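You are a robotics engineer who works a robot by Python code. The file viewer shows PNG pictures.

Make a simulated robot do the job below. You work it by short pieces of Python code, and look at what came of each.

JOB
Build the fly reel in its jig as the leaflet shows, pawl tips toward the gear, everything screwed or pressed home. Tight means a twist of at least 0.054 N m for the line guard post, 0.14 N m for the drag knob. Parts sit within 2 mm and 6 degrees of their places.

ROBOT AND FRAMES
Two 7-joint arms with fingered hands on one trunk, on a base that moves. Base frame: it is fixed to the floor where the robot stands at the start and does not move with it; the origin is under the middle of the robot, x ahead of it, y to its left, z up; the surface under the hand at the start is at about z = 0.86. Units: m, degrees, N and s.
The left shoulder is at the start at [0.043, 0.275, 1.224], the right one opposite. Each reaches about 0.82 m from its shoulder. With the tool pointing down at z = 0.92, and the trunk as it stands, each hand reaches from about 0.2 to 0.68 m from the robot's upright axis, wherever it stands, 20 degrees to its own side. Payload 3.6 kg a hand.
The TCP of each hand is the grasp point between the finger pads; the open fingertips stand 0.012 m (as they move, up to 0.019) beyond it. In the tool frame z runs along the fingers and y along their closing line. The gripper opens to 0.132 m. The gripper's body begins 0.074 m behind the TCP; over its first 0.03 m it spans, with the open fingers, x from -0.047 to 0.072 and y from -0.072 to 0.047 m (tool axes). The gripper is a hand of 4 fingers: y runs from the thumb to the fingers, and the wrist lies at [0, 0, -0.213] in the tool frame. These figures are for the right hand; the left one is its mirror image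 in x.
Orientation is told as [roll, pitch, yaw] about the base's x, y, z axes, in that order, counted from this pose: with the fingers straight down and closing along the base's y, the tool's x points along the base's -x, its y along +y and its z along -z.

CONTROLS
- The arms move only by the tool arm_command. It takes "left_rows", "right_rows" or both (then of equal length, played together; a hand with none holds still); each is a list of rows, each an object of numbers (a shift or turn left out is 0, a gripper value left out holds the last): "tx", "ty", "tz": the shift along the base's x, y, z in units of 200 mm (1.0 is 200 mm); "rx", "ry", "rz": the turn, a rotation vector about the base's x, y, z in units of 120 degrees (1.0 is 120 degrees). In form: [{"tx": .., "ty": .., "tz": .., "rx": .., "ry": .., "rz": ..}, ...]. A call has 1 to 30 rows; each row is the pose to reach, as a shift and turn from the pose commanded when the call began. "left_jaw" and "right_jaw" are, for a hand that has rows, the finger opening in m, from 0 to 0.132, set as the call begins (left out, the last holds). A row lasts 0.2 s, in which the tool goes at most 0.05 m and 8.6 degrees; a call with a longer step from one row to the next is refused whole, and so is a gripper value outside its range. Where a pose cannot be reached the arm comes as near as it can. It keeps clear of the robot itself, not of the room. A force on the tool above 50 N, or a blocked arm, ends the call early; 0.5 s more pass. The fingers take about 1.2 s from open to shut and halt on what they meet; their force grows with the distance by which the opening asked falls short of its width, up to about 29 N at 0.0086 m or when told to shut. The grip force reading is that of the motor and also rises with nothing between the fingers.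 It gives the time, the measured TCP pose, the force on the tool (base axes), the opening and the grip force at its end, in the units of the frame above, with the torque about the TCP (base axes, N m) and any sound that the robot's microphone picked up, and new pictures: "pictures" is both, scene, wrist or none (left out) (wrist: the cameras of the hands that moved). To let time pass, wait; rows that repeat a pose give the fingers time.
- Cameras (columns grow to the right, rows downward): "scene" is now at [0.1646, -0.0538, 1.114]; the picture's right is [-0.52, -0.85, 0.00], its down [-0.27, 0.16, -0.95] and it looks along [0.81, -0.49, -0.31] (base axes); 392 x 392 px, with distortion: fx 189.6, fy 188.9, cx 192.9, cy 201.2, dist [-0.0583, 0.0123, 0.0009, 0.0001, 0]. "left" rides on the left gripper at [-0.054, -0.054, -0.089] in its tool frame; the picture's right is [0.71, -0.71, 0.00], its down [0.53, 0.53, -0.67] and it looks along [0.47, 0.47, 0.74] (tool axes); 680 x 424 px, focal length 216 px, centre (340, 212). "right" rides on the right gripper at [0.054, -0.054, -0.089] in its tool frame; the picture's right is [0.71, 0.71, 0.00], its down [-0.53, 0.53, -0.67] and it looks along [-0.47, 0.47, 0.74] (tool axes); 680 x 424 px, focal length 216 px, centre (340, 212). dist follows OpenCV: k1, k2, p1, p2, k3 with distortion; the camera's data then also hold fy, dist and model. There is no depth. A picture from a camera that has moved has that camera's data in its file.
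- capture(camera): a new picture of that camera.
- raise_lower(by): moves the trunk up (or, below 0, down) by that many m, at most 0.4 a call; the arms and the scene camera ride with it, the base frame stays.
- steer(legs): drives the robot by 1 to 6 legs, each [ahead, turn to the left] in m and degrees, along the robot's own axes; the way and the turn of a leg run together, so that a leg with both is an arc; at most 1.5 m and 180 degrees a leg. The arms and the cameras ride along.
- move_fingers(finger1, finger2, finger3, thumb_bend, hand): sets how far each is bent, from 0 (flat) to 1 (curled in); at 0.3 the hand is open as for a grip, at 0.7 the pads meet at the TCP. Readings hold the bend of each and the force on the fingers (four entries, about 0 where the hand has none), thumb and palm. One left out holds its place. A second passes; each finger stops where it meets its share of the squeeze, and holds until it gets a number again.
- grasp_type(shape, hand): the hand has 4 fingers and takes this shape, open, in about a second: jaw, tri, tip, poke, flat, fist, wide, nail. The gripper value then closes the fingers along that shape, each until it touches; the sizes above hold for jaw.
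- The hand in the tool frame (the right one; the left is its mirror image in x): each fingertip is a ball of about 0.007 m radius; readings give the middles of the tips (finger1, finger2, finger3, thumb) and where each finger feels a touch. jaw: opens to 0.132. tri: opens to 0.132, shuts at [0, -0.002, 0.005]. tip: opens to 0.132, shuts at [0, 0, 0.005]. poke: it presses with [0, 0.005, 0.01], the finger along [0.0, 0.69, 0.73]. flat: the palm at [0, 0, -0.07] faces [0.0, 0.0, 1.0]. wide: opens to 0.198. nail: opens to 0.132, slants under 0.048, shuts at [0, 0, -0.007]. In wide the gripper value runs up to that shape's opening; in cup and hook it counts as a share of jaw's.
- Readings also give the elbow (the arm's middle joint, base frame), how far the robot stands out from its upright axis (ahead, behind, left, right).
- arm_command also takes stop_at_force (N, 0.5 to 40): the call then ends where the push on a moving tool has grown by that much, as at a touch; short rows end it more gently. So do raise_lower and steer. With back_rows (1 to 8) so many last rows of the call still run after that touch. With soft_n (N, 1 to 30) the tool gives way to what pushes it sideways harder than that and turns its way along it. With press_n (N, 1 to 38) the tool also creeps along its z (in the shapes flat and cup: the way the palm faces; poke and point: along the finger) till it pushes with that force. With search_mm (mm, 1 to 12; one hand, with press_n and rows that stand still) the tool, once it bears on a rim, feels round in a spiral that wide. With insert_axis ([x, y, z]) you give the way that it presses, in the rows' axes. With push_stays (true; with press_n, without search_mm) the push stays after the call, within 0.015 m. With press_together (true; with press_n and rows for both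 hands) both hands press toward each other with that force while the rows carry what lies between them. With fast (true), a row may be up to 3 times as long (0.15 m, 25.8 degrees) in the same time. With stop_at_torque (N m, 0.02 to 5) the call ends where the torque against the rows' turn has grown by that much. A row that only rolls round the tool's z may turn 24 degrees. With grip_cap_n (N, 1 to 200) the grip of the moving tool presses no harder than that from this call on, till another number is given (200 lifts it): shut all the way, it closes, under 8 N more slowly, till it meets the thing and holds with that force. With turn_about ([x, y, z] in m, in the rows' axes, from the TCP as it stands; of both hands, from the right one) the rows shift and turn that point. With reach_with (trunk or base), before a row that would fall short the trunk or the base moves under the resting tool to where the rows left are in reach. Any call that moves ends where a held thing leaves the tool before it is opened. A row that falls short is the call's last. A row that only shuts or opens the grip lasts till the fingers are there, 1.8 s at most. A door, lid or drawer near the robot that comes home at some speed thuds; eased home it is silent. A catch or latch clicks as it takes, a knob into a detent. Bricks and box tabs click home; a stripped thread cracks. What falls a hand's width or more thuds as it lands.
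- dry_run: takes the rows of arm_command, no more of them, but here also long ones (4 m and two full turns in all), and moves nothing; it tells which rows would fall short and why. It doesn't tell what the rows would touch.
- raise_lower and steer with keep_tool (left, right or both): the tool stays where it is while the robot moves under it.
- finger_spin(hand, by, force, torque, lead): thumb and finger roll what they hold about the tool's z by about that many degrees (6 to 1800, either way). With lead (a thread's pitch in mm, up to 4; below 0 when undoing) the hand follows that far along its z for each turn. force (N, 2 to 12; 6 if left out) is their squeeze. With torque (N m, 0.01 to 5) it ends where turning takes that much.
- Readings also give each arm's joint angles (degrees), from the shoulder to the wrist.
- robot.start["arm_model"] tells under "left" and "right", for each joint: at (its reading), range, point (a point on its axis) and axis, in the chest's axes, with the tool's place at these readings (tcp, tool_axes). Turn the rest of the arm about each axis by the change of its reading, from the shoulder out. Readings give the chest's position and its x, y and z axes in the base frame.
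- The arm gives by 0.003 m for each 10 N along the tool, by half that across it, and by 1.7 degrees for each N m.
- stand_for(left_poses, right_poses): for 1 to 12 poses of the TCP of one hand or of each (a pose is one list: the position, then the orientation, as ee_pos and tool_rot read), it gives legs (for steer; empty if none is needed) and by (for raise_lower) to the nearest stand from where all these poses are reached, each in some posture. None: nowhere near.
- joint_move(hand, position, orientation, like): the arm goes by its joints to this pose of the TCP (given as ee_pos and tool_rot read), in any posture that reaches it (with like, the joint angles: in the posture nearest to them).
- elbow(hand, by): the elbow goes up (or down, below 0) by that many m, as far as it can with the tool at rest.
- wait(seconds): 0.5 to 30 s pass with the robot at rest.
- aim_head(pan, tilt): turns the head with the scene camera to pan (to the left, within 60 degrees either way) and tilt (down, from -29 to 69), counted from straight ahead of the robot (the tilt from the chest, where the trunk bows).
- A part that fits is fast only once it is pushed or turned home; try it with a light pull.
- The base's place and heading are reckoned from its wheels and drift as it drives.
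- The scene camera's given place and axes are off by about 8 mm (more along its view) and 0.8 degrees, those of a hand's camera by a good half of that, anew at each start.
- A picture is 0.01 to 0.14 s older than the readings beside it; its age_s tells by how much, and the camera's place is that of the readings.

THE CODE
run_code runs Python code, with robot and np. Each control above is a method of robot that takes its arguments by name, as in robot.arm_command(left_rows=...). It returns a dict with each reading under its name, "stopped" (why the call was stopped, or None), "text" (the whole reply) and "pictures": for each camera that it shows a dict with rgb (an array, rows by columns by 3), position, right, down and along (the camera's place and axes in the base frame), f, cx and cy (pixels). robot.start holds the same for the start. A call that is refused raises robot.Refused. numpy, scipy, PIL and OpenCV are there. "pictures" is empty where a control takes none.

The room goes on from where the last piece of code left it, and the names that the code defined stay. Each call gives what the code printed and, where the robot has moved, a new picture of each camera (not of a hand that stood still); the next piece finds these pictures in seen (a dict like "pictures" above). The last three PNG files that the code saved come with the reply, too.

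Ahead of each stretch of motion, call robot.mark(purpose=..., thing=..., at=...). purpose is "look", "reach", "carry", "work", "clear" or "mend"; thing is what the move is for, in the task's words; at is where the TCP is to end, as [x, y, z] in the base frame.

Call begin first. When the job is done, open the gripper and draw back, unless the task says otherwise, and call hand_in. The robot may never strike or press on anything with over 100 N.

Request:
begin()

```text
The code runs in /workdir/runs/start0.
time: 0.0
left_ee_pos: [0.4185, -0.0066, 1.071]
left_tool_rot: [-0.1, 0.1, 0.0]
left_contact_force: [-0.4, -0.4, -0.6]
left_ft_torque: [-0.01, 0.0, 0.02]
left_finger_gap: 0.1318
left_finger_force: 0.1
left_shape: jaw
left_bend: [0.3, 0.3, 0.3, 0.3]
left_finger forces: [0.0, 0.0, 0.1, 0.0, 0.1, 0.1]
left_fingertips: [[-0.0731, 0.0001, 0.0041], [0.0007, 0.073, 0.0055], [0.0727, 0.0005, 0.0054], [-0.0001, -0.0728, 0.0051]]
left_joint angles: [109.0, 27.1, -86.7, 87.7, -69.1, 80.0, -10.6]
left_elbow: [0.3414, 0.2674, 1.3258]
right_ee_pos: [0.329, -0.3416, 1.0958]
right_tool_rot: [0.1, 0.1, 0.0]
right_contact_force: [0.7, -0.1, -0.7]
right_ft_torque: [0.0, -0.01, -0.01]
right_finger_gap: 0.1321
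right_finger_force: 0.2
right_shape: jaw
right_bend: [0.3, 0.3, 0.3, 0.3]
right_finger forces: [0.0, 0.0, 0.0, 0.0, 0.0, 0.0]
right_fingertips: [[0.0724, 0.0003, 0.0047], [-0.0006, 0.0723, 0.0051], [-0.0718, -0.0002, 0.005], [-0.0002, -0.0726, 0.005]]
right_joint angles: [68.0, 91.3, -47.9, 129.5, -71.9, 95.0, 146.9]
right_elbow: [0.1487, -0.5688, 1.2774]
trunk travel left (down, up): [-0.475, 0.201]
robot x, y, heading: [0.0013, -0.0013, 0.1]
stands out: [0.499, 0.25, 0.35, 0.635]
chest position: [0.0043, 0.0006, 1.1981]
chest axes: [[0.9999, -0.0001, -0.0156], [0.0001, 1.0, 0.0], [0.0156, -0.0001, 0.9999]]
head pan, tilt: [-31.3, 18.2]
at 0 s; pictures: scene, right, left
```

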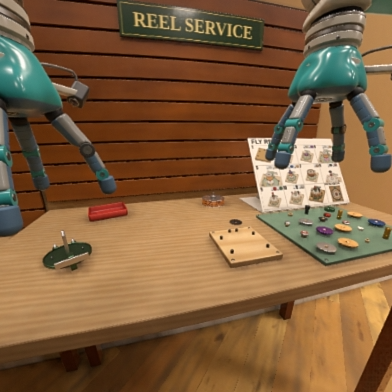

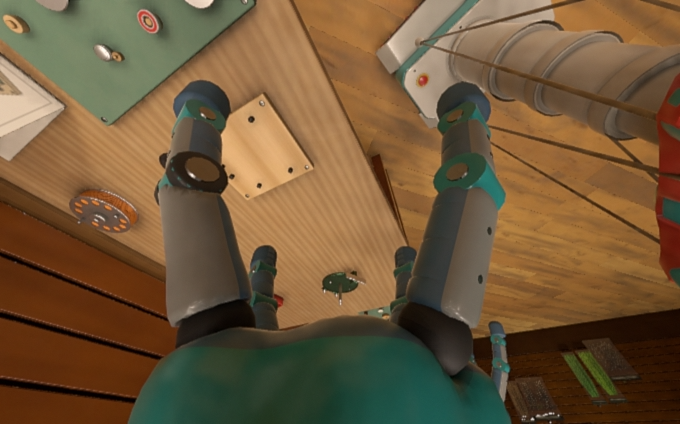

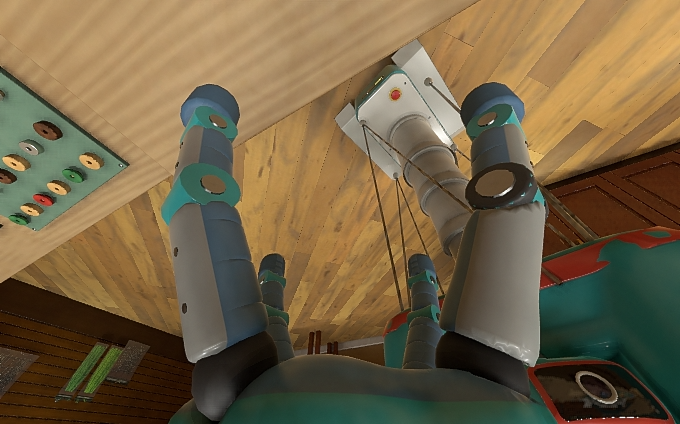

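```python
from PIL import Image
import cv2, json
st=robot.start
print(st.keys())
for k,v in st['pictures'].items():
    print(k,{a:(b if a!='rgb' else b.shape) for a,b in v.items()})
print(st['arm_model'])
def save(rgb,name,scale=3,box=None):
    im=Image.fromarray(rgb)
    if box: im=im.crop(box)
    im=im.resize((int(im.width*scale),int(im.height*scale)),Image.LANCZOS)
    im.save(name)
save(st['pictures']['scene']['rgb'],'a.png',3)
save(st['pictures']['scene']['rgb'],'b.png',7,(230,125,392,275))
save(st['pictures']['right']['rgb'],'c.png',2)
```

```text
dict_keys(['stopped', 'text', 'time', 'left_ee_pos', 'left_tool_rot', 'left_contact_force', 'left_ft_torque', 'left_finger_gap', 'left_finger_force', 'left_shape', 'left_bend', 'left_finger forces', 'left_fingertips', 'left_joint angles', 'left_elbow', 'right_ee_pos', 'right_tool_rot', 'right_contact_force', 'right_ft_torque', 'right_finger_gap', 'right_finger_force', 'right_shape', 'right_bend', 'right_finger forces', 'right_fingertips', 'right_joint angles', 'right_elbow', 'trunk travel left (down, up)', 'robot x, y, heading', 'stands out', 'chest position', 'chest axes', 'head pan, tilt', 'pictures', 'arm_model'])
scene {'position': array([ 0.1646, -0.0538,  1.114 ]), 'right': array([-5.200e-01, -8.542e-01,  4.000e-04]), 'down': array([-0.2673,  0.1623, -0.9498]), 'along': array([ 0.8113, -0.494 , -0.3128]), 'f': 189.6, 'cx': 192.9, 'cy': 201.2, 'fy': 188.9, 'dist': array([-0.0583,  0.0123,  0.0009,  0.0001,  0.    ]), 'model': 'radial', 'age_s': 0.031, 'rgb': (392, 392, 3)}
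right {'position': array([ 0.2759, -0.3949,  1.184 ]), 'right': array([-0.7067,  0.7075,  0.0018]), 'down': array([0.5262, 0.524 , 0.6698]), 'along': array([ 0.4729,  0.4743, -0.7426]), 'f': 216.1, 'cx': 340.0, 'cy': 212.0, 'age_s': 0.054, 'rgb': (424, 680, 3)}
left {'position': array([ 0.4719, -0.061 ,  1.1606]), 'right': array([-7.083e-01, -7.059e-01, -6.000e-04]), 'down': array([-0.5253,  0.5265,  0.6685]), 'along': array([-0.4716,  0.4738, -0.7437]), 'f': 216.1, 'cx': 340.0, 'cy': 212.0, 'age_s': 0.036, 'rgb': (424, 680, 3)}
{'left': {'at': [108.98, 27.15, -86.74, 87.66, -69.12, 80.0, -10.55], 'range': [[-66.0, 170.0], [-23.0, 147.0], [-147.0, 147.0], [2.0, 144.0], [-164.0, 164.0], [-115.0, 115.0], [-172.0, 172.0]], 'point': [[0.019, 0.2146, 0.0015], [0.038, 0.2748, 0.0269], [0.1251, 0.2814, 0.0604], [0.3327, 0.2685, 0.1332], [0.3765, 0.1825, 0.1281], [0.4124, -0.0071, 0.0947], [0.4132, -0.0072, 0.0397]], 'axis': [[0.0002, -0.9554, -0.2955], [-0.3259, -0.2794, 0.9032], [-0.9311, -0.0706, -0.3579], [0.3347, 0.2246, -0.9152], [-0.1829, 0.9682, 0.1707], [0.983, 0.1831, 0.015], [-0.0153, 0.0003, 0.9999]], 'slides': [False, False, False, False, False, False, False], 'tcp': [0.4156, -0.0072, -0.1182], 'tool_axes': [[-0.9999, 0.0, -0.0153], [0.0, 1.0, -0.0002], [0.0153, -0.0003, -0.9999]]}, 'right': {'at': [68.02, 91.27, -47.89, 129.54, -71.86, 95.02, 146.95], 'range': [[-66.0, 170.0], [-23.0, 147.0], [-147.0, 147.0], [2.0, 144.0], [-164.0, 164.0], [-115.0, 115.0], [-172.0, 172.0]], 'point': [[0.019, -0.2145, 0.0015], [0.0376, -0.2788, 0.0135], [0.0614, -0.3677, 0.031], [0.1436, -0.5662, 0.0798], [0.2161, -0.505, 0.0981], [0.3222, -0.3415, 0.1171], [0.3231, -0.3415, 0.0621]], 'axis': [[-0.0002, -0.9553, 0.2956], [-0.3736, -0.2741, -0.8862], [0.2542, -0.949, 0.1863], [-0.3211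, 0.0989, 0.9419], [0.5417, 0.8349, 0.097], [-0.8382, 0.5453, -0.0125], [0.0156, 0.0011, -0.9999]], 'slides': [False, False, False, False, False, False, False], 'tcp': [0.3255, -0.3413, -0.0957], 'tool_axes': [[-0.9999, -0.0002, -0.0156], [-0.0002, 1.0, 0.0011], [0.0156, 0.0011, -0.9999]]}}
at 0 s; pictures: a.png, b.png, c.png
```

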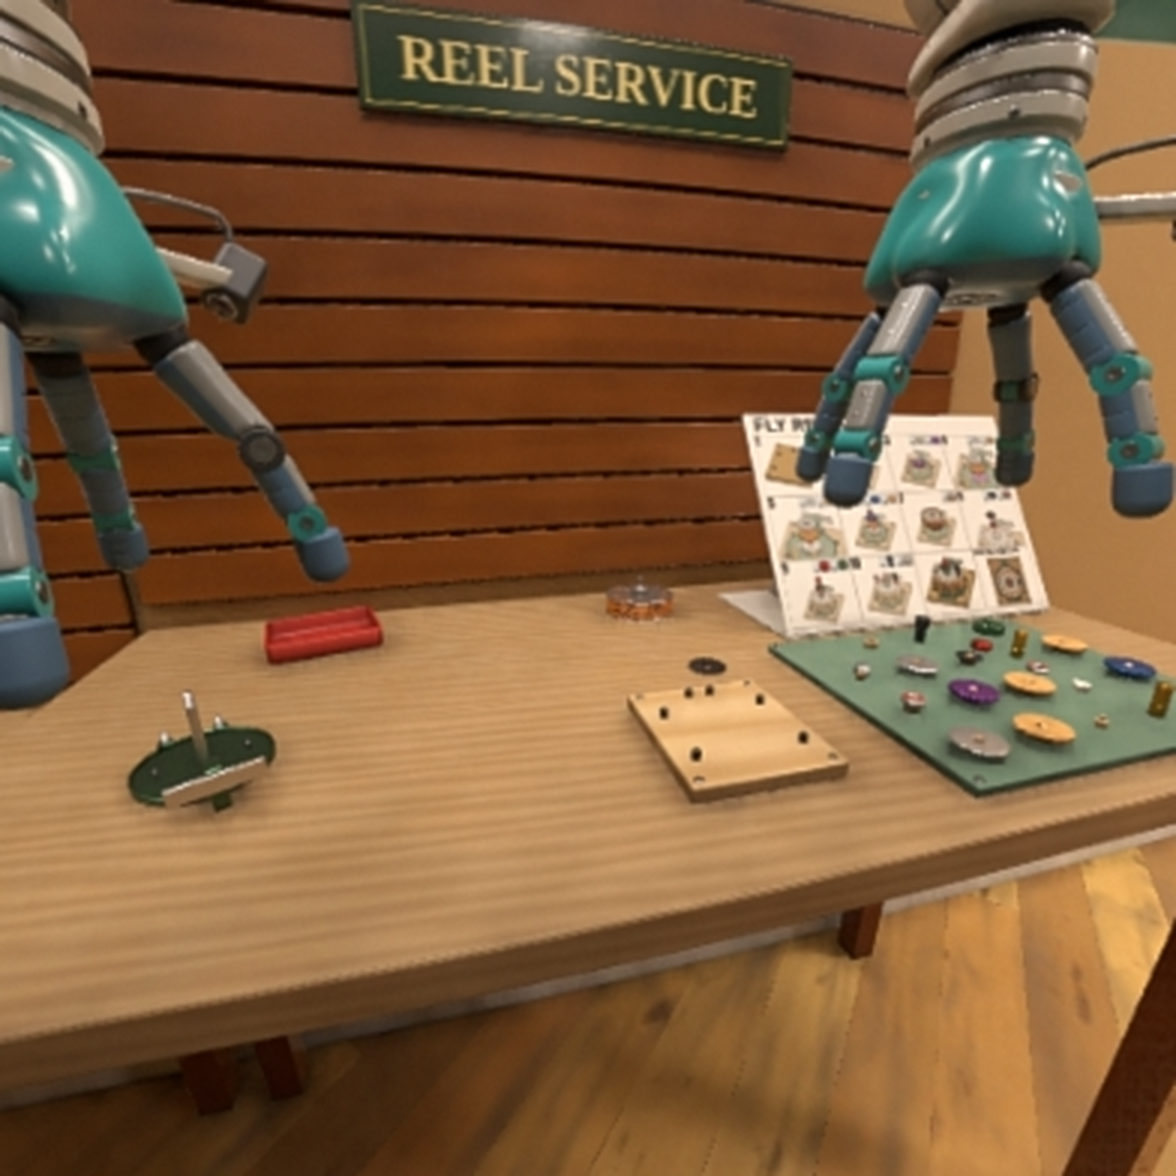

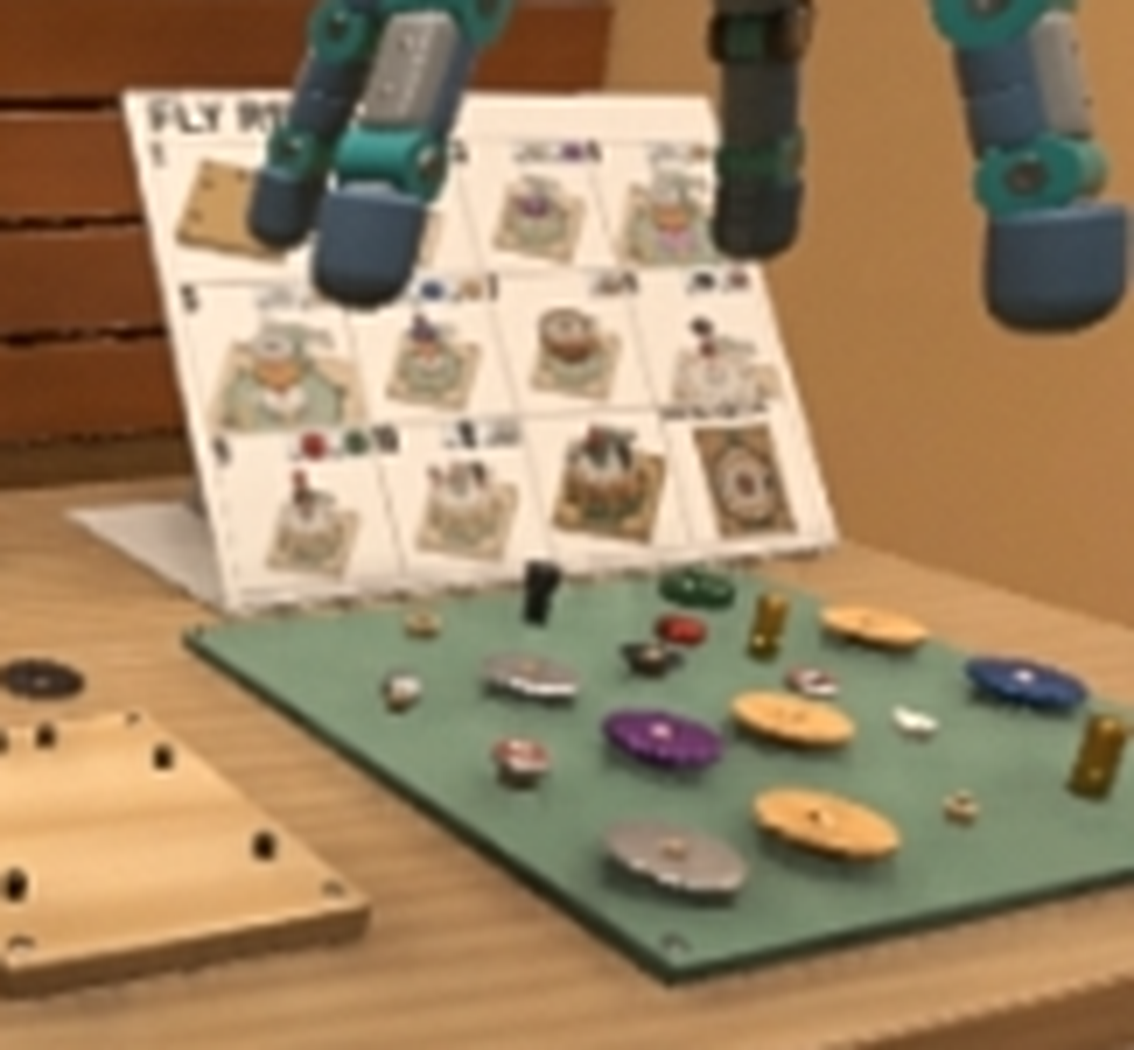

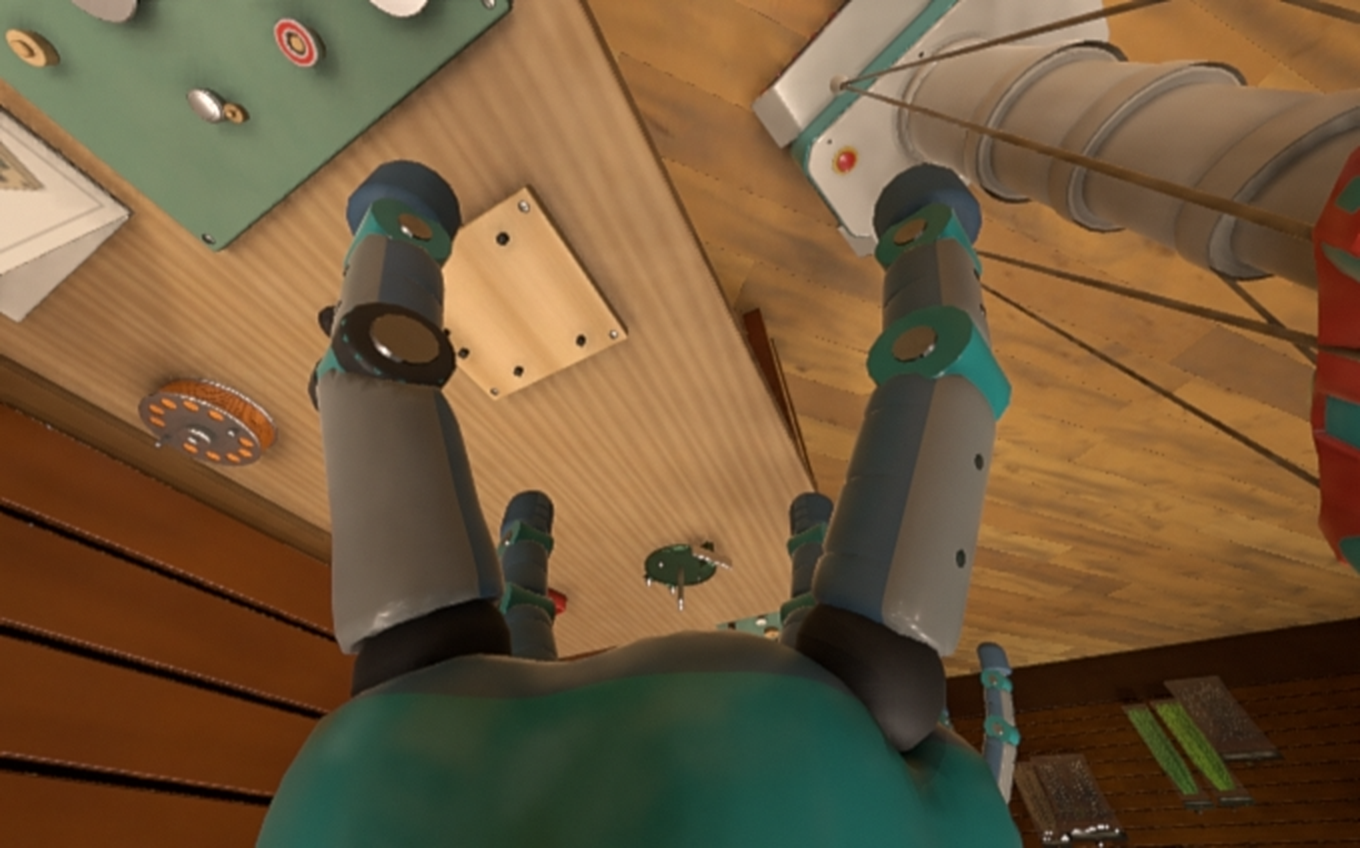

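```python
robot.mark(purpose="look", thing="parts on the left of the table", at=[0.4185,-0.0066,1.071])
r=robot.aim_head(pan=25,tilt=35)
print(r['text'])
P={}
P['s0']=st['pictures']['scene'];P['r0']=st['pictures']['right'];P['l0']=st['pictures']['left']
P['s1']=r['pictures']['scene']
save(P['s1']['rgb'],'a.png',3)
save(P['l0']['rgb'],'b.png',6,(0,50,160,250))
```

```text
time: 1.7
left_ee_pos: [0.418, -0.0064, 1.0708]
left_tool_rot: [-0.1, 0.1, 0.0]
left_contact_force: [-1.2, -0.8, 0.4]
left_ft_torque: [0.01, 0.0, 0.02]
left_finger_gap: 0.1318
left_finger_force: 0.1
left_shape: jaw
left_bend: [0.3, 0.3, 0.3, 0.3]
left_finger forces: [0.0, 0.0, 0.0, 0.1, 0.0, 0.0]
left_fingertips: [[-0.0731, 0.0001, 0.0041], [0.0007, 0.073, 0.0055], [0.0727, 0.0005, 0.0054], [-0.0001, -0.0728, 0.0051]]
left_joint angles: [108.9, 27.2, -86.8, 87.7, -69.1, 80.0, -10.6]
left_elbow: [0.3419, 0.2721, 1.3262]
right_ee_pos: [0.329, -0.3414, 1.0953]
right_tool_rot: [0.1, 0.2, 0.0]
right_contact_force: [0.3, 0.4, -0.2]
right_ft_torque: [0.01, 0.01, 0.0]
right_finger_gap: 0.1321
right_finger_force: 0.1
right_shape: jaw
right_bend: [0.3, 0.3, 0.3, 0.3]
right_finger forces: [0.0, 0.1, 0.0, 0.0, 0.0, 0.0]
right_fingertips: [[0.0724, 0.0003, 0.0047], [-0.0006, 0.0723, 0.0051], [-0.0718, -0.0002, 0.005], [-0.0002, -0.0726, 0.005]]
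right_joint angles: [68.0, 91.2, -47.9, 129.5, -71.9, 95.0, 147.0]
right_elbow: [0.1487, -0.5688, 1.2774]
trunk travel left (down, up): [-0.475, 0.201]
robot x, y, heading: [0.0013, -0.0013, 0.1]
stands out: [0.499, 0.25, 0.35, 0.635]
chest position: [0.0043, 0.0006, 1.1981]
chest axes: [[0.9999, -0.0001, -0.0156], [0.0001, 1.0, 0.0], [0.0156, 0.0, 0.9999]]
head pan, tilt: [25.0, 35.0]
at 2 s; pictures: scene, a.png, b.png
```

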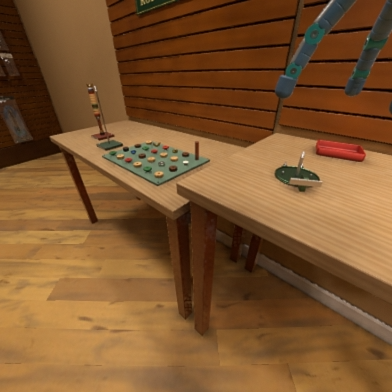

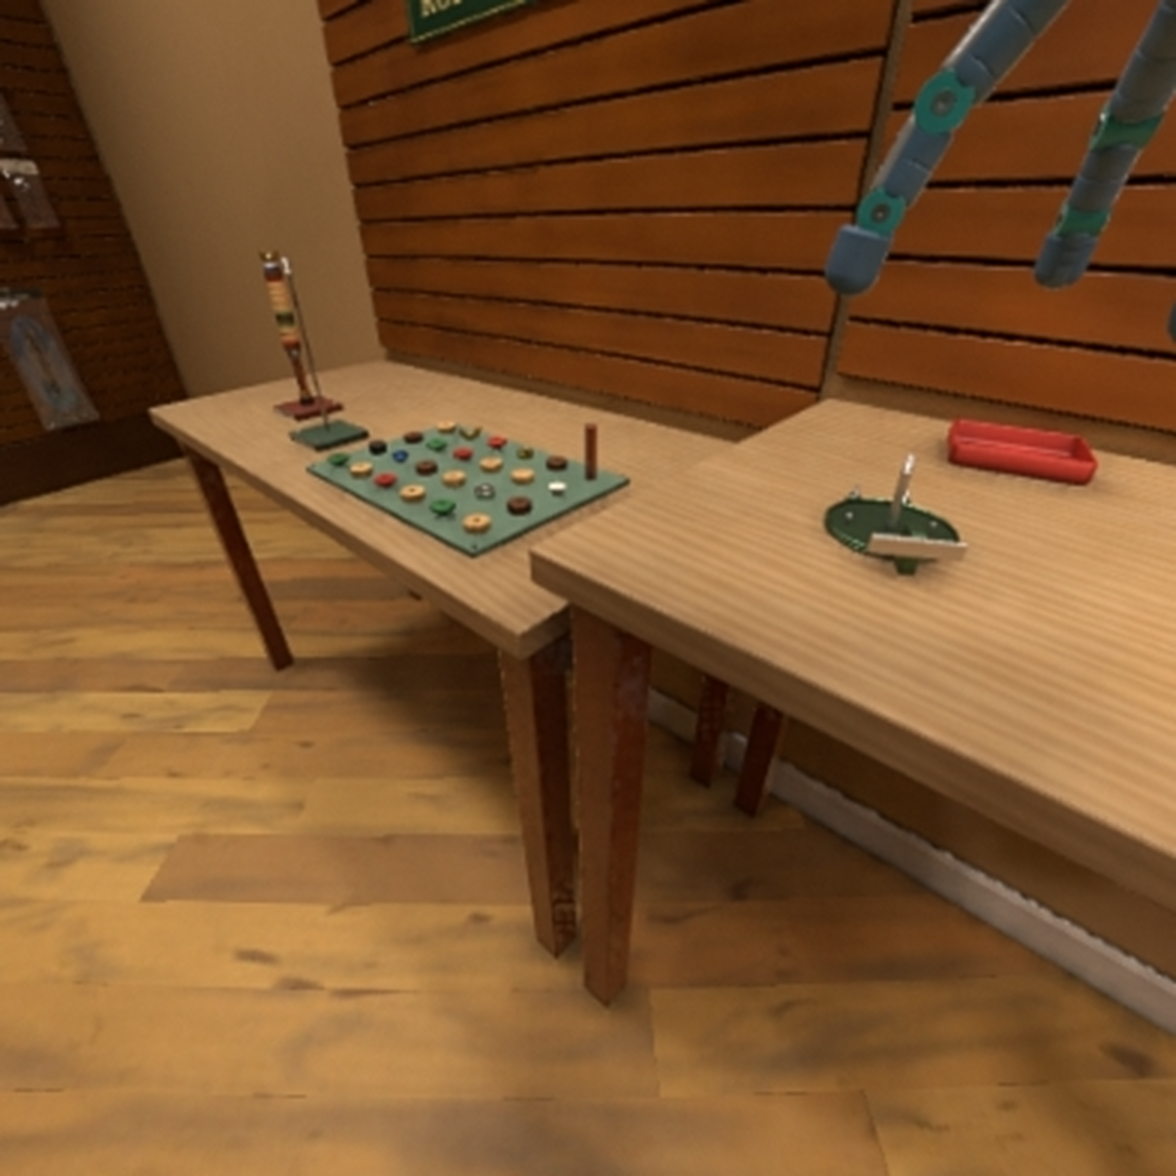

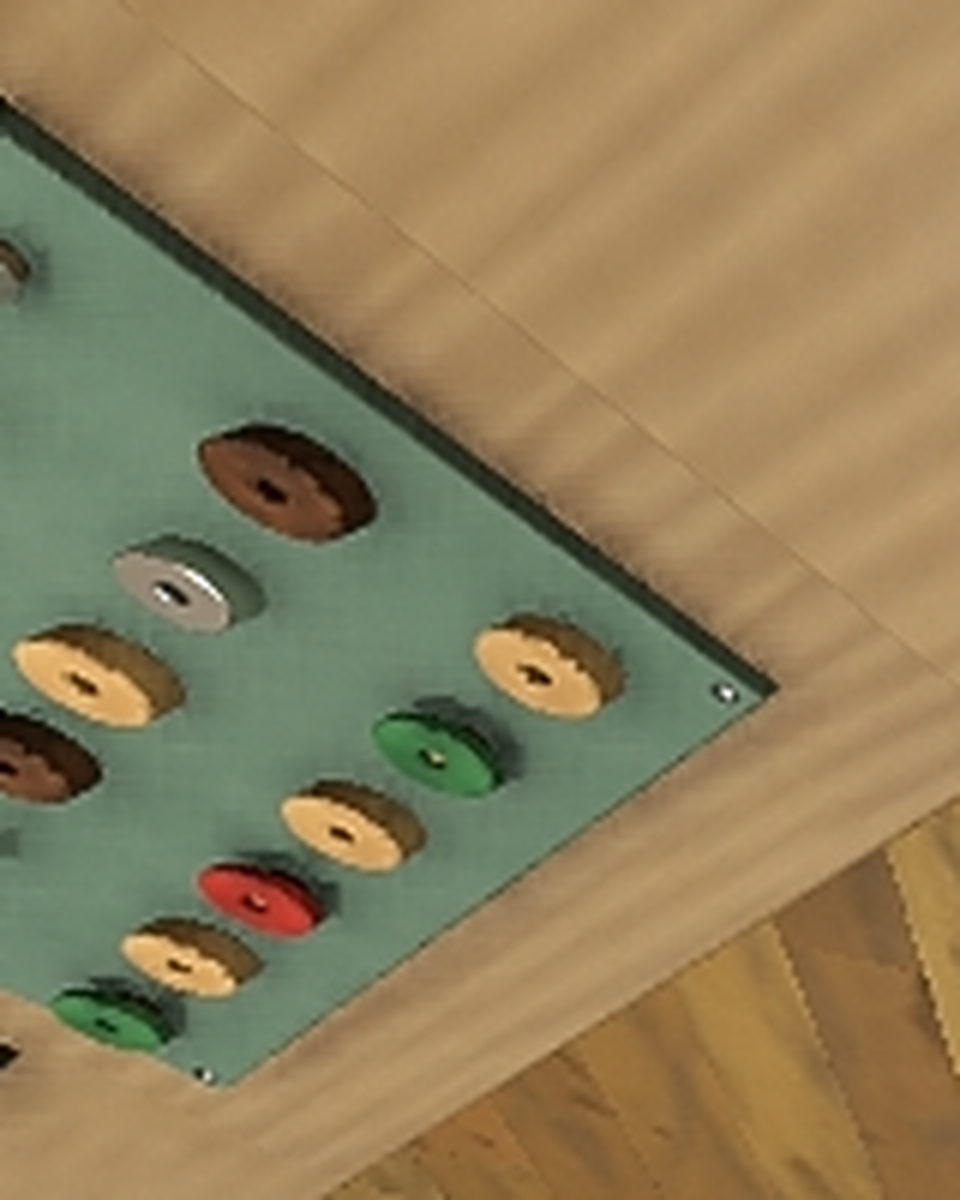

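```python
from scipy.spatial.transform import Rotation as Rot
def Kof(p): return np.array([[p['f'],0,p['cx']],[0,p.get('fy',p['f']),p['cy']],[0,0,1.]])
def Rof(p):
    R=np.array([p['right'],p['down'],p['along']],float)
    U,S,V=np.linalg.svd(R); return U@V
def ray(p,u,v):
    if 'dist' in p:
        x,y=cv2.undistortPoints(np.array([[[u,v]]],float),Kof(p),np.array(p['dist'],float))[0,0]
    else: x,y=(u-p['cx'])/p['f'],(v-p['cy'])/p['f']
    d=Rof(p).T@np.array([x,y,1.]); return d/np.linalg.norm(d)
def hit(p,u,v,z):
    d=ray(p,u,v); o=np.array(p['position']); return o+d*(z-o[2])/d[2]
def proj(p,X):
    X=np.atleast_2d(X); c=(X-np.array(p['position']))@Rof(p).T
    x=c[:,0]/c[:,2];y=c[:,1]/c[:,2]
    if 'dist' in p:
        k1,k2,p1,p2,k3=p['dist']; r2=x*x+y*y; g=1+k1*r2+k2*r2**2+k3*r2**3
        x,y=x*g+2*p1*x*y+p2*(r2+2*x*x), y*g+p1*(r2+2*y*y)+2*p2*x*y
    return np.c_[x*p['f']+p['cx'],y*p.get('fy',p['f'])+p['cy']]
def tri(obs):
    A=np.zeros((3,3));b=np.zeros(3)
    for p,u,v in obs:
        d=ray(p,u,v);M=np.eye(3)-np.outer(d,d);A+=M;b+=M@np.array(p['position'])
    X=np.linalg.solve(A,b)
    return X,[np.round(proj(p,X)[0]-[u,v],1) for p,u,v in obs]
np.set_printoptions(precision=4,suppress=True,linewidth=160)
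robot.mark(purpose="look", thing="leaflet and parts mat", at=[0.329,-0.3416,1.0958])
r=robot.aim_head(pan=-55,tilt=30)
P['s2']=r['pictures']['scene']
save(P['s2']['rgb'],'a.png',3)
s0=P['s0']
for n,(u,v) in dict(jigFL=(692,797),jigFR=(846,768),jigBL=(628,700),jigBR=(750,680),frame=(200,770),spool=(640,610),disc=(707,665),tray=(325,645),matFL=(978,793),matBL=(770,648),leafL=(787,637),leafR=(1048,610)).items():
    print(n,hit(s0,u/3,v/3,0.86))
print(tri([(s0,692/3,793/3),(P['r0'],626/2,336/2)]))
print(tri([(s0,846/3,763/3),(P['r0'],526/2,186/2)]))
print(tri([(s0,770/3,647/3),(P['r0'],216/2,250/2)]))
print(tri([(s0,787/3,637/3),(P['r0'],130/2,213/2)]))
```

```text
jigFL [ 0.4089 -0.296   0.86  ]
jigFR [ 0.3721 -0.42    0.86  ]
jigBL [ 0.5503 -0.3431  0.86  ]
jigBR [ 0.52   -0.4744  0.86  ]
frame [0.6251 0.0057 0.86  ]
spool [ 0.7553 -0.5126  0.86  ]
disc [ 0.5705 -0.4628  0.86  ]
tray [ 0.8453 -0.1178  0.86  ]
matFL [ 0.3005 -0.4736  0.86  ]
matBL [ 0.5672 -0.5589  0.86  ]
leafL [ 0.5801 -0.6043  0.86  ]
leafR [ 0.4504 -1.0159  0.86  ]
(array([ 0.4272, -0.299 ,  0.8629]), [array([-4.5, -4.7]), array([ 2.9, -7.8])])
(array([ 0.3856, -0.4173,  0.8679]), [array([-5.3, -3.7]), array([  3.4, -10.8])])
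(array([ 0.5706, -0.5468,  0.8733]), [array([-2.7, -2.8]), array([ 2.6, -9.2])])
(array([ 0.5838, -0.5927,  0.8713]), [array([-2.6, -2.6]), array([ 2.5, -9.5])])
at 4 s; pictures: scene, a.png
```

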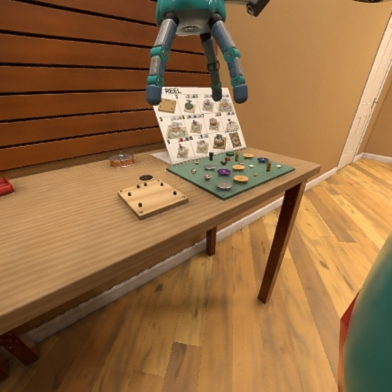

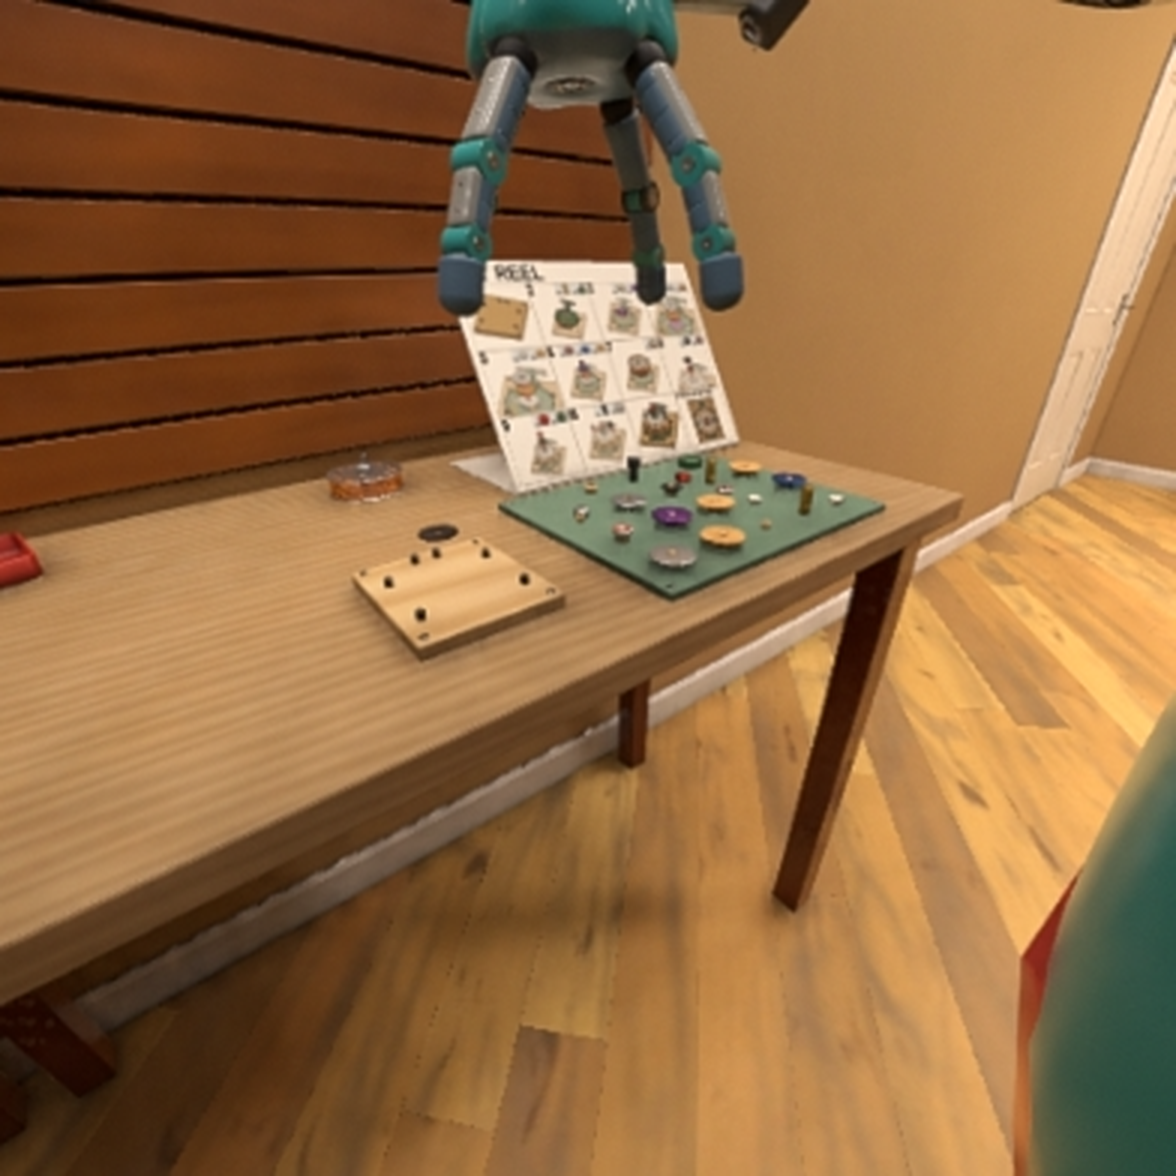

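```python
s2=P['s2']
for n,(u,v) in dict(edge1=(0,948),edge2=(600,660),cornerR=(962,495),cornerRB=(750,440),matFL=(670,595),matFR=(885,507),matBL=(500,507),jigFL=(420,655),jigFR=(565,602),spool=(367,490),leafL=(517,492),leafR=(740,443),green=(690,462),blue=(790,482),white=(837,498),cork=(746,468)).items():
    print(n,hit(s2,u/3,v/3,0.86),hit(s2,u/3,v/3,0.87))
s1=P['s1']
for n,(u,v) in dict(cornerL=(532,552),edge=(1176,862),frame=(893,532)).items():
    print(n,hit(s1,u/3,v/3,0.86))
R0=np.array([[-1,0,0],[0,1,0],[0,0,-1.]])
def Rm(rpy): return Rot.from_euler('xyz',rpy,degrees=True).as_matrix()@R0
def rpy(R): return Rot.from_matrix(R@R0.T).as_euler('xyz',degrees=True)
for h in ['left','right']:
    tips=np.array(st[h+'_fingertips'])@Rm(st[h+'_tool_rot']).T+st[h+'_ee_pos']
    print(h,proj(P['s0'],tips)*3, proj(s2,tips)*3)
    print(proj(P[h[0]+'0'],tips))
print(robot.stand_for(left_poses=[[0.625,0.006,0.89,0,0,0],[0.46,-0.38,0.9,0,0,0]],right_poses=[[0.46,-0.38,0.9,0,0,-17],[0.755,-0.51,0.89,0,0,-17],[0.43,-0.87,0.88,0,0,-17],[0.25,-0.8,0.88,0,0,-17]]))
print(robot.stand_for(right_poses=[[0.46,-0.38,0.9,0,0,-17],[0.755,-0.51,0.89,0,0,-17],[0.43,-0.87,0.88,0,0,-17],[0.25,-0.8,0.88,0,0,-17]]))
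```

```text
edge1 [ 0.3975 -0.0429  0.86  ] [ 0.3862 -0.0446  0.87  ]
edge2 [ 0.308  -0.3567  0.86  ] [ 0.3005 -0.3449  0.87  ]
cornerR [ 0.1241 -0.9274  0.86  ] [ 0.1245 -0.8911  0.87  ]
cornerRB [ 0.4481 -1.0331  0.86  ] [ 0.4346 -0.9923  0.87  ]
matFL [ 0.3111 -0.4696  0.86  ] [ 0.3035 -0.4529  0.87  ]
matFR [ 0.1992 -0.8157  0.86  ] [ 0.1964 -0.7842  0.87  ]
matBL [ 0.572  -0.5466  0.86  ] [ 0.5532 -0.5267  0.87  ]
jigFL [ 0.4161 -0.2879  0.86  ] [ 0.404  -0.2791  0.87  ]
jigFR [ 0.3766 -0.4089  0.86  ] [ 0.3662 -0.3948  0.87  ]
spool [ 0.7557 -0.497   0.86  ] [ 0.729  -0.4792  0.87  ]
leafL [ 0.5908 -0.5993  0.86  ] [ 0.5712 -0.5771  0.87  ]
leafR [ 0.4542 -1.003   0.86  ] [ 0.4405 -0.9635  0.87  ]
green [ 0.4722 -0.8496  0.86  ] [ 0.4577 -0.8166  0.87  ]
blue [ 0.3226 -0.8425  0.86  ] [ 0.3145 -0.8099  0.87  ]
white [ 0.255  -0.8138  0.86  ] [ 0.2498 -0.7824  0.87  ]
cork [ 0.394  -0.8695  0.86  ] [ 0.3829 -0.8357  0.87  ]
cornerL [0.5031 0.2393 0.86  ]
edge [ 0.3864 -0.1403  0.86  ]
frame [ 0.665  -0.0232  0.86  ]
left [[ 128.641   529.6172]
 [-191.1485  598.1527]
 [  49.2069  624.2283]
 [ 314.0521  540.3365]] [[  -944.1052    384.6898]
 [-65610.8529   1237.4885]
 [ -2868.0225    509.6855]
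 [  -228.6745    408.1832]]
[[208.9083 100.8924]
 [268.9156 255.9022]
 [410.1198 255.9283]
 [466.5659 100.1254]]
right [[1061.1731  483.389 ]
 [ 801.7756  474.6301]
 [ 781.7285  459.6302]
 [ 963.8441  465.1766]] [[687.9108 289.2304]
 [451.9092 290.6931]
 [457.3511 289.1911]
 [629.9336 288.4209]]
[[470.4087  99.8537]
 [411.1487 256.384 ]
 [268.4251 255.6827]
 [209.6696  99.1516]]
{'stopped': None, 'text': 'legs: [[0.0, -53.1], [0.375, 0.0], [0.0, 53.1]]\nby: 0.0', 'legs': [[0.0, -53.1], [0.375, 0.0], [0.0, 53.1]], 'by': 0.0, 'pictures': {}}
{'stopped': None, 'text': 'legs: [[0.0, -45.0], [0.3182, 0.0], [0.0, 45.0]]\nby: 0.0', 'legs': [[0.0, -45.0], [0.3182, 0.0], [0.0, 45.0]], 'by': 0.0, 'pictures': {}}
at 4 s; pictures: scene
```

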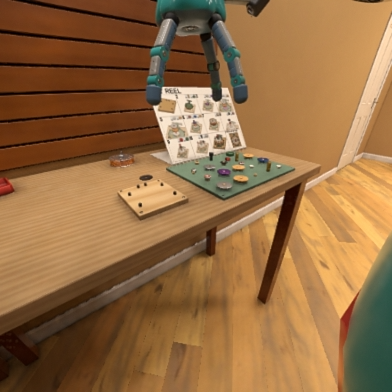

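```python
from scipy.optimize import least_squares
def corr(p,x):
    R=Rof(p); q=dict(p); q['position']=np.array(p['position'])+R.T@x[:3]
    Rn=Rot.from_rotvec(x[3:6]).as_matrix().T@R
    q['right'],q['down'],q['along']=Rn; return q
TL=np.array(st['left_fingertips'])@Rm(st['left_tool_rot']).T+st['left_ee_pos']
TR=np.array(st['right_fingertips'])@Rm(st['right_tool_rot']).T+st['right_ee_pos']
print(proj(s1,TL)*3)
obs=[(s0,TR[0],(1143,493)),(s0,TR[1],(847,485)),(s0,TR[2],(812,466)),(s0,TR[3],(1015,468)),(s0,TL[0],(125,550)),(s0,TL[3],(324,560)),(s0,TL[2],(25,668)),
(s2,TR[0],(722,289)),(s2,TR[1],(460,294)),(s2,TR[3],(651,289)),(s1,TL[1],(853,270)),(s1,TL[0],(1060,267))]
def res(x): return np.concatenate([proj(corr(p,x),X)[0]-(np.array(uv)/3-0.5) for p,X,uv in obs])
o=least_squares(res,np.zeros(6)); print(o.x[:3],np.degrees(o.x[3:]),o.fun.reshape(-1,2))
XS=o.x
c0,c1,c2=[corr(p,XS) for p in (s0,s1,s2)]
print(tri([(c0,692/3,793/3),(P['r0'],626/2,336/2)]))
print(tri([(c0,846/3,763/3),(P['r0'],526/2,186/2)]))
print(tri([(c0,770/3,647/3),(P['r0'],216/2,250/2)]))
print(tri([(c0,787/3,637/3),(P['r0'],130/2,213/2)]))
```

```text
[[ 993.535   273.7667]
 [ 801.3746  278.9   ]
 [1075.5429  321.7278]
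 [1303.4121  309.6473]]
[-0.0053 -0.008   0.0184] [ 0.2635 -1.3107  0.4141] [[-1.5704 -0.1544]
 [ 0.2496  0.0747]
 [ 1.7395  0.2911]
 [-0.0695  0.9715]
 [ 1.1876  0.2259]
 [-0.7305  0.6986]
 [-0.9922  0.5967]
 [-0.1142 -1.0075]
 [ 2.4812 -0.8311]
 [ 1.0401 -0.3986]
 [-0.6715  0.5059]
 [-0.9001 -1.2406]]
(array([ 0.4384, -0.2947,  0.8658]), [array([-0.6, -0.6]), array([ 0.3, -1. ])])
(array([ 0.3992, -0.4137,  0.8688]), [array([-0., -0.]), array([ 0., -0.])])
(array([ 0.5972, -0.5513,  0.8644]), [array([-0., -0.]), array([ 0., -0.])])
(array([ 0.6136, -0.6007,  0.8605]), [array([0.2, 0.1]), array([-0.1,  0.5])])
at 4 s; pictures: none, as the robot has not moved
```

```python
pts={}
for n,(u,v,z) in dict(edge1=(0,948,.86),edge2=(600,660,.86),cornerR=(962,495,.86),cornerRB=(750,440,.86),matFL=(670,593,.866),matFR=(885,505,.866),matBL=(500,507,.866),jigFL=(420,650,.87),jigFR=(565,597,.87),jigBL=(352,577,.87),jigBR=(480,535,.87),spool=(367,490,.868),disc=(438,532,.86),leafL=(517,492,.86),leafR=(740,443,.86),green=(690,462,.87),blue=(790,482,.87),white=(837,498,.87),cork=(746,468,.87),legR=(790,908,0)).items():
    pts[n]=hit(c2,u/3,v/3,z)
for n,(u,v,z) in dict(cornerL=(532,552,.86),edge=(1176,862,.86),frame=(893,527,.865),legL=(603,1000,0),wall=(830,400,.86)).items():
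    pts[n]=hit(c1,u/3,v/3,z)
pts['frame0']=hit(c0,202/3,765/3,.865)
e=pts['cornerR']-pts['cornerL']; th=np.arctan2(e[1],e[0])+np.pi/2; print(np.degrees(th))
J=(pts['jigFL']+pts['jigBR']+pts['jigFR']+pts['jigBL'])/4
U=np.array([np.cos(th),np.sin(th),0]);V=np.array([-np.sin(th),np.cos(th),0])
pts['robot']=np.zeros(3)
for n,p in pts.items(): print(n,p,'uv',np.round([(p-J)@U,(p-J)@V],3))
print('J',J)
print(tri([(c0,745/3,415/3),(c2,458/3,262/3)]),tri([(c0,995/3,417/3),(c2,683/3,263/3)]))
# base outline from the left camera
for uv in [(417,40),(336,120),(358,103),(395,67),(470,122)]:
    print(uv,hit(P['l0'],*uv,0.1),hit(P['l0'],*uv,0.2))
```

```text
-16.866602874692465
edge1 [ 0.4195 -0.05    0.86  ] uv [-0.158  0.291]
edge2 [ 0.3314 -0.3645  0.86  ] uv [-0.151 -0.035]
cornerR [ 0.1573 -0.912   0.86  ] uv [-0.159 -0.61 ]
cornerRB [ 0.4792 -1.0284  0.86  ] uv [ 0.183 -0.628]
matFL [ 0.3326 -0.4689  0.866 ] uv [-0.12  -0.135]
matFR [ 0.2282 -0.7973  0.866 ] uv [-0.124 -0.48 ]
matBL [ 0.592 -0.544  0.866] uv [ 0.15  -0.132]
jigFL [ 0.4329 -0.2916  0.87  ] uv [-0.075  0.064]
jigFR [ 0.3955 -0.4091  0.87  ] uv [-0.077 -0.06 ]
jigBL [ 0.5725 -0.333   0.87  ] uv [0.07  0.065]
jigBR [ 0.5447 -0.4641  0.87  ] uv [ 0.082 -0.069]
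spool [ 0.7759 -0.4948  0.868 ] uv [ 0.312 -0.031]
disc [ 0.6068 -0.4618  0.86  ] uv [ 0.141 -0.049]
leafL [ 0.6237 -0.6089  0.86  ] uv [ 0.199 -0.184]
leafR [ 0.4852 -0.9997  0.86  ] uv [ 0.18  -0.599]
green [ 0.4872 -0.819   0.87  ] uv [ 0.13  -0.425]
blue [ 0.3427 -0.8068  0.87  ] uv [-0.012 -0.455]
white [ 0.278  -0.7779  0.87  ] uv [-0.082 -0.447]
cork [ 0.4115 -0.8345  0.87  ] uv [ 0.062 -0.462]
legR [ 0.2124 -0.8717  0.    ] uv [-0.118 -0.555]
cornerL [0.5127 0.2603 0.86  ] uv [-0.159  0.615]
edge [ 0.3956 -0.1133  0.86  ] uv [-0.163  0.224]
frame [0.6636 0.0045 0.865 ] uv [0.06  0.414]
legL [0.5337 0.2029 0.    ] uv [-0.122  0.566]
wall [1.0682 0.0916 0.86  ] uv [0.422 0.615]
frame0 [0.6585 0.0108 0.865 ] uv [0.053 0.419]
robot [0. 0. 0.] uv [-0.574  0.217]
J [ 0.4864 -0.3745  0.87  ]
(array([ 0.9354, -0.8387,  1.1281]), [array([ 0.7, -0.8]), array([-0.6,  1. ])]) (array([ 0.5887, -0.9628,  1.1209]), [array([ 0., -0.]), array([-0.,  0.])])
(417, 40) [ 0.2177 -0.2246  0.1   ] [ 0.2416 -0.2091  0.2   ]
(336, 120) [0.2297 0.21   0.1   ] [0.2525 0.1844 0.2   ]
(358, 103) [0.2113 0.0856 0.1   ] [0.2358 0.0718 0.2   ]
(395, 67) [ 0.2056 -0.1136  0.1   ] [ 0.2307 -0.1086  0.2   ]
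(470, 122) [-0.2323 -0.2375  0.1   ] [-0.1659 -0.2208  0.2   ]
at 4 s; pictures: none, as the robot has not moved
```

```python
goal=J-0.385*U+0.055*V; goal[2]=0
print(goal)
a=np.degrees(np.arctan2(goal[1],goal[0])); d=np.hypot(goal[0],goal[1]); print(a,d)
robot.mark(purpose="reach", thing="stand in front of the jig", at=[float(goal[0]+0.418*U[0]),float(goal[1]+0.418*U[1]),1.071])
r=robot.steer(legs=[[0,a],[d,0],[0,np.degrees(th)-a]])
print(r['text'])
last=r
```

```text
[ 0.1339 -0.2101  0.    ]
-57.48515796242877 0.24917467691834402
time: 10.3
left_ee_pos: [0.5369, -0.3367, 1.0706]
left_tool_rot: [0.0, 0.0, -17.0]
left_contact_force: [0.0, -0.1, -0.1]
left_ft_torque: [-0.01, 0.01, -0.03]
left_finger_gap: 0.1318
left_finger_force: 0.0
left_shape: jaw
left_bend: [0.3, 0.3, 0.3, 0.3]
left_finger forces: [0.0, 0.0, 0.1, 0.0, 0.0, 0.1]
left_fingertips: [[-0.0731, 0.0001, 0.0041], [0.0007, 0.073, 0.0055], [0.0727, 0.0005, 0.0054], [-0.0001, -0.0728, 0.0051]]
left_joint angles: [108.9, 27.2, -86.7, 87.7, -69.1, 80.0, -10.5]
left_elbow: [0.5396, -0.0469, 1.3261]
right_ee_pos: [0.3546, -0.6303, 1.0943]
right_tool_rot: [0.1, 0.1, -16.8]
right_contact_force: [-0.3, 0.2, 0.0]
right_ft_torque: [0.01, 0.01, 0.03]
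right_finger_gap: 0.1321
right_finger_force: 0.1
right_shape: jaw
right_bend: [0.3, 0.3, 0.3, 0.3]
right_finger forces: [0.1, 0.0, 0.0, 0.0, 0.1, 0.0]
right_fingertips: [[0.0724, 0.0003, 0.0047], [-0.0006, 0.0723, 0.0051], [-0.0718, -0.0002, 0.005], [-0.0002, -0.0726, 0.005]]
right_joint angles: [68.0, 91.1, -47.9, 129.5, -71.9, 95.1, 147.0]
right_elbow: [0.1163, -0.7917, 1.2758]
trunk travel left (down, up): [-0.475, 0.201]
robot x, y, heading: [0.1388, -0.2057, -16.9]
stands out: [0.5, 0.259, 0.35, 0.635]
chest position: [0.1421, -0.2091, 1.1981]
chest axes: [[0.9566, -0.2908, -0.0162], [0.2908, 0.9568, 0.0], [0.0155, -0.0048, 0.9999]]
head pan, tilt: [-55.0, 29.9]
at 10 s; pictures: scene, right, left
```

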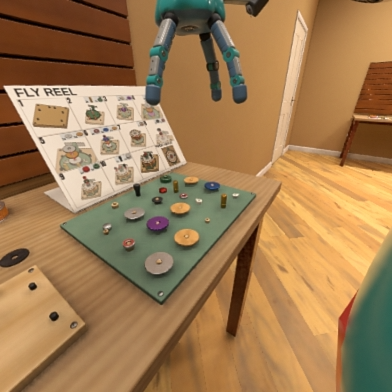

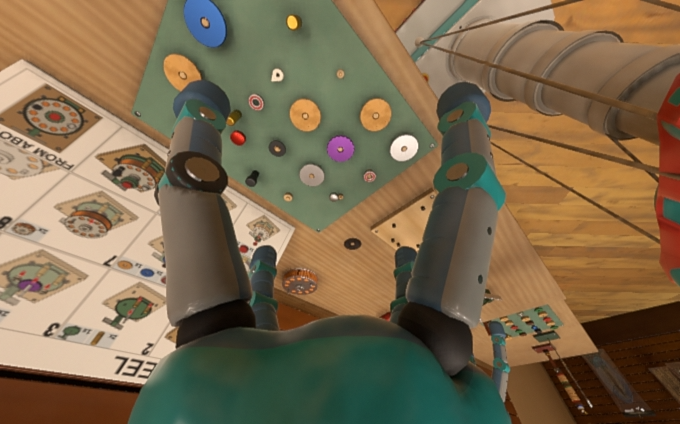

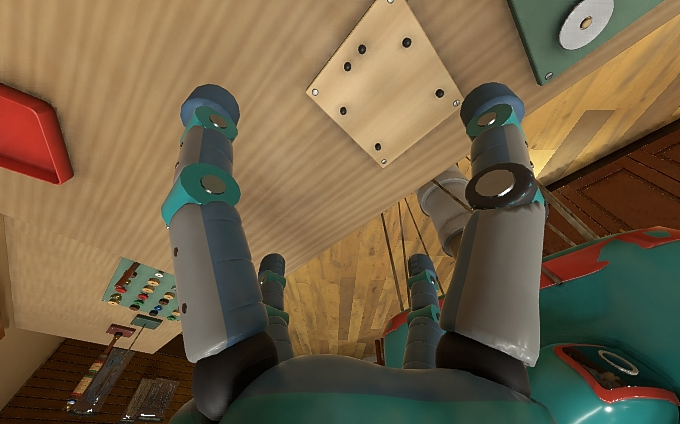

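```python
P['s3'],P['r3'],P['l3']=seen['scene'],seen['right'],seen['left']
c3=corr(P['s3'],XS)
th=np.radians(-16.9)
U=np.array([np.cos(th),np.sin(th),0]);V=np.array([-np.sin(th),np.cos(th),0]);Z=np.array([0,0,1.])
J0=np.array([J[0],J[1],0])
def W(u,v,z): return J0+u*U+v*V+z*Z
def T(p): p=np.array(p)-J0; return np.array([p@U,p@V,p[2]])
def warp(p,O,ex,ey,w,h,ppm,rgb=None):
    # O = top-left corner, ex to the right, ey downward
    nx,ny=int(w*ppm),int(h*ppm)
    gx,gy=np.meshgrid((np.arange(nx)+.5)/ppm,(np.arange(ny)+.5)/ppm)
    X=O+gx.reshape(-1,1)*ex+gy.reshape(-1,1)*ey
    uv=proj(p,X)-0.5
    bad=((X-p['position'])@Rof(p)[2])<=0.005
    uv[bad]=-10
    uv=np.clip(uv,-10,2000).astype(np.float32).reshape(ny,nx,2)
    return cv2.remap(p['rgb'] if rgb is None else rgb,uv[...,0],uv[...,1],cv2.INTER_CUBIC)
def top(p,u,v,z,su,sv,ppm,grid=None):
    im=warp(p,W(u+su/2,v+sv/2,z),-V,-U,sv,su,ppm).copy()
    if grid:
        for g in np.arange(np.ceil((u-su/2)/grid),np.floor((u+su/2)/grid)+1)*grid:
            y=int((u+su/2-g)*ppm); cv2.line(im,(0,y),(12,y),(255,255,0),1); cv2.putText(im,'%d'%round(g*1000),(14,y+4),0,0.4,(255,255,0),1)
        for g in np.arange(np.ceil((v-sv/2)/grid),np.floor((v+sv/2)/grid)+1)*grid:
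            x=int((v+sv/2-g)*ppm); cv2.line(im,(x,0),(x,12),(255,255,0),1); cv2.putText(im,'%d'%round(g*1000),(x-12,24),0,0.4,(255,255,0),1)
    return im
Image.fromarray(top(P['r3'],0.02,-0.31,0.87,0.34,0.40,3000,0.05)).save('a.png')
save(P['s3']['rgb'],'b.png',5,(0,70,280,320))
A,e=tri([(c3,191,164),(P['r3'],23,60)]);print(T(A),e)
B,e=tri([(c3,73,215),(P['r3'],296,228)]);print(T(B),e)
save(P['r3']['rgb'][::-1,::-1],'c.png',3.5,(370,20,680,400))
```

```text
[ 0.1837 -0.5802  0.865 ] [array([-1.6, -0.8]), array([-0.7, -6.4])]
[ 0.2063 -0.1609  0.8536] [array([0.5, 0.3]), array([-0. ,  0.6])]
at 10 s; pictures: a.png, b.png, c.png
```

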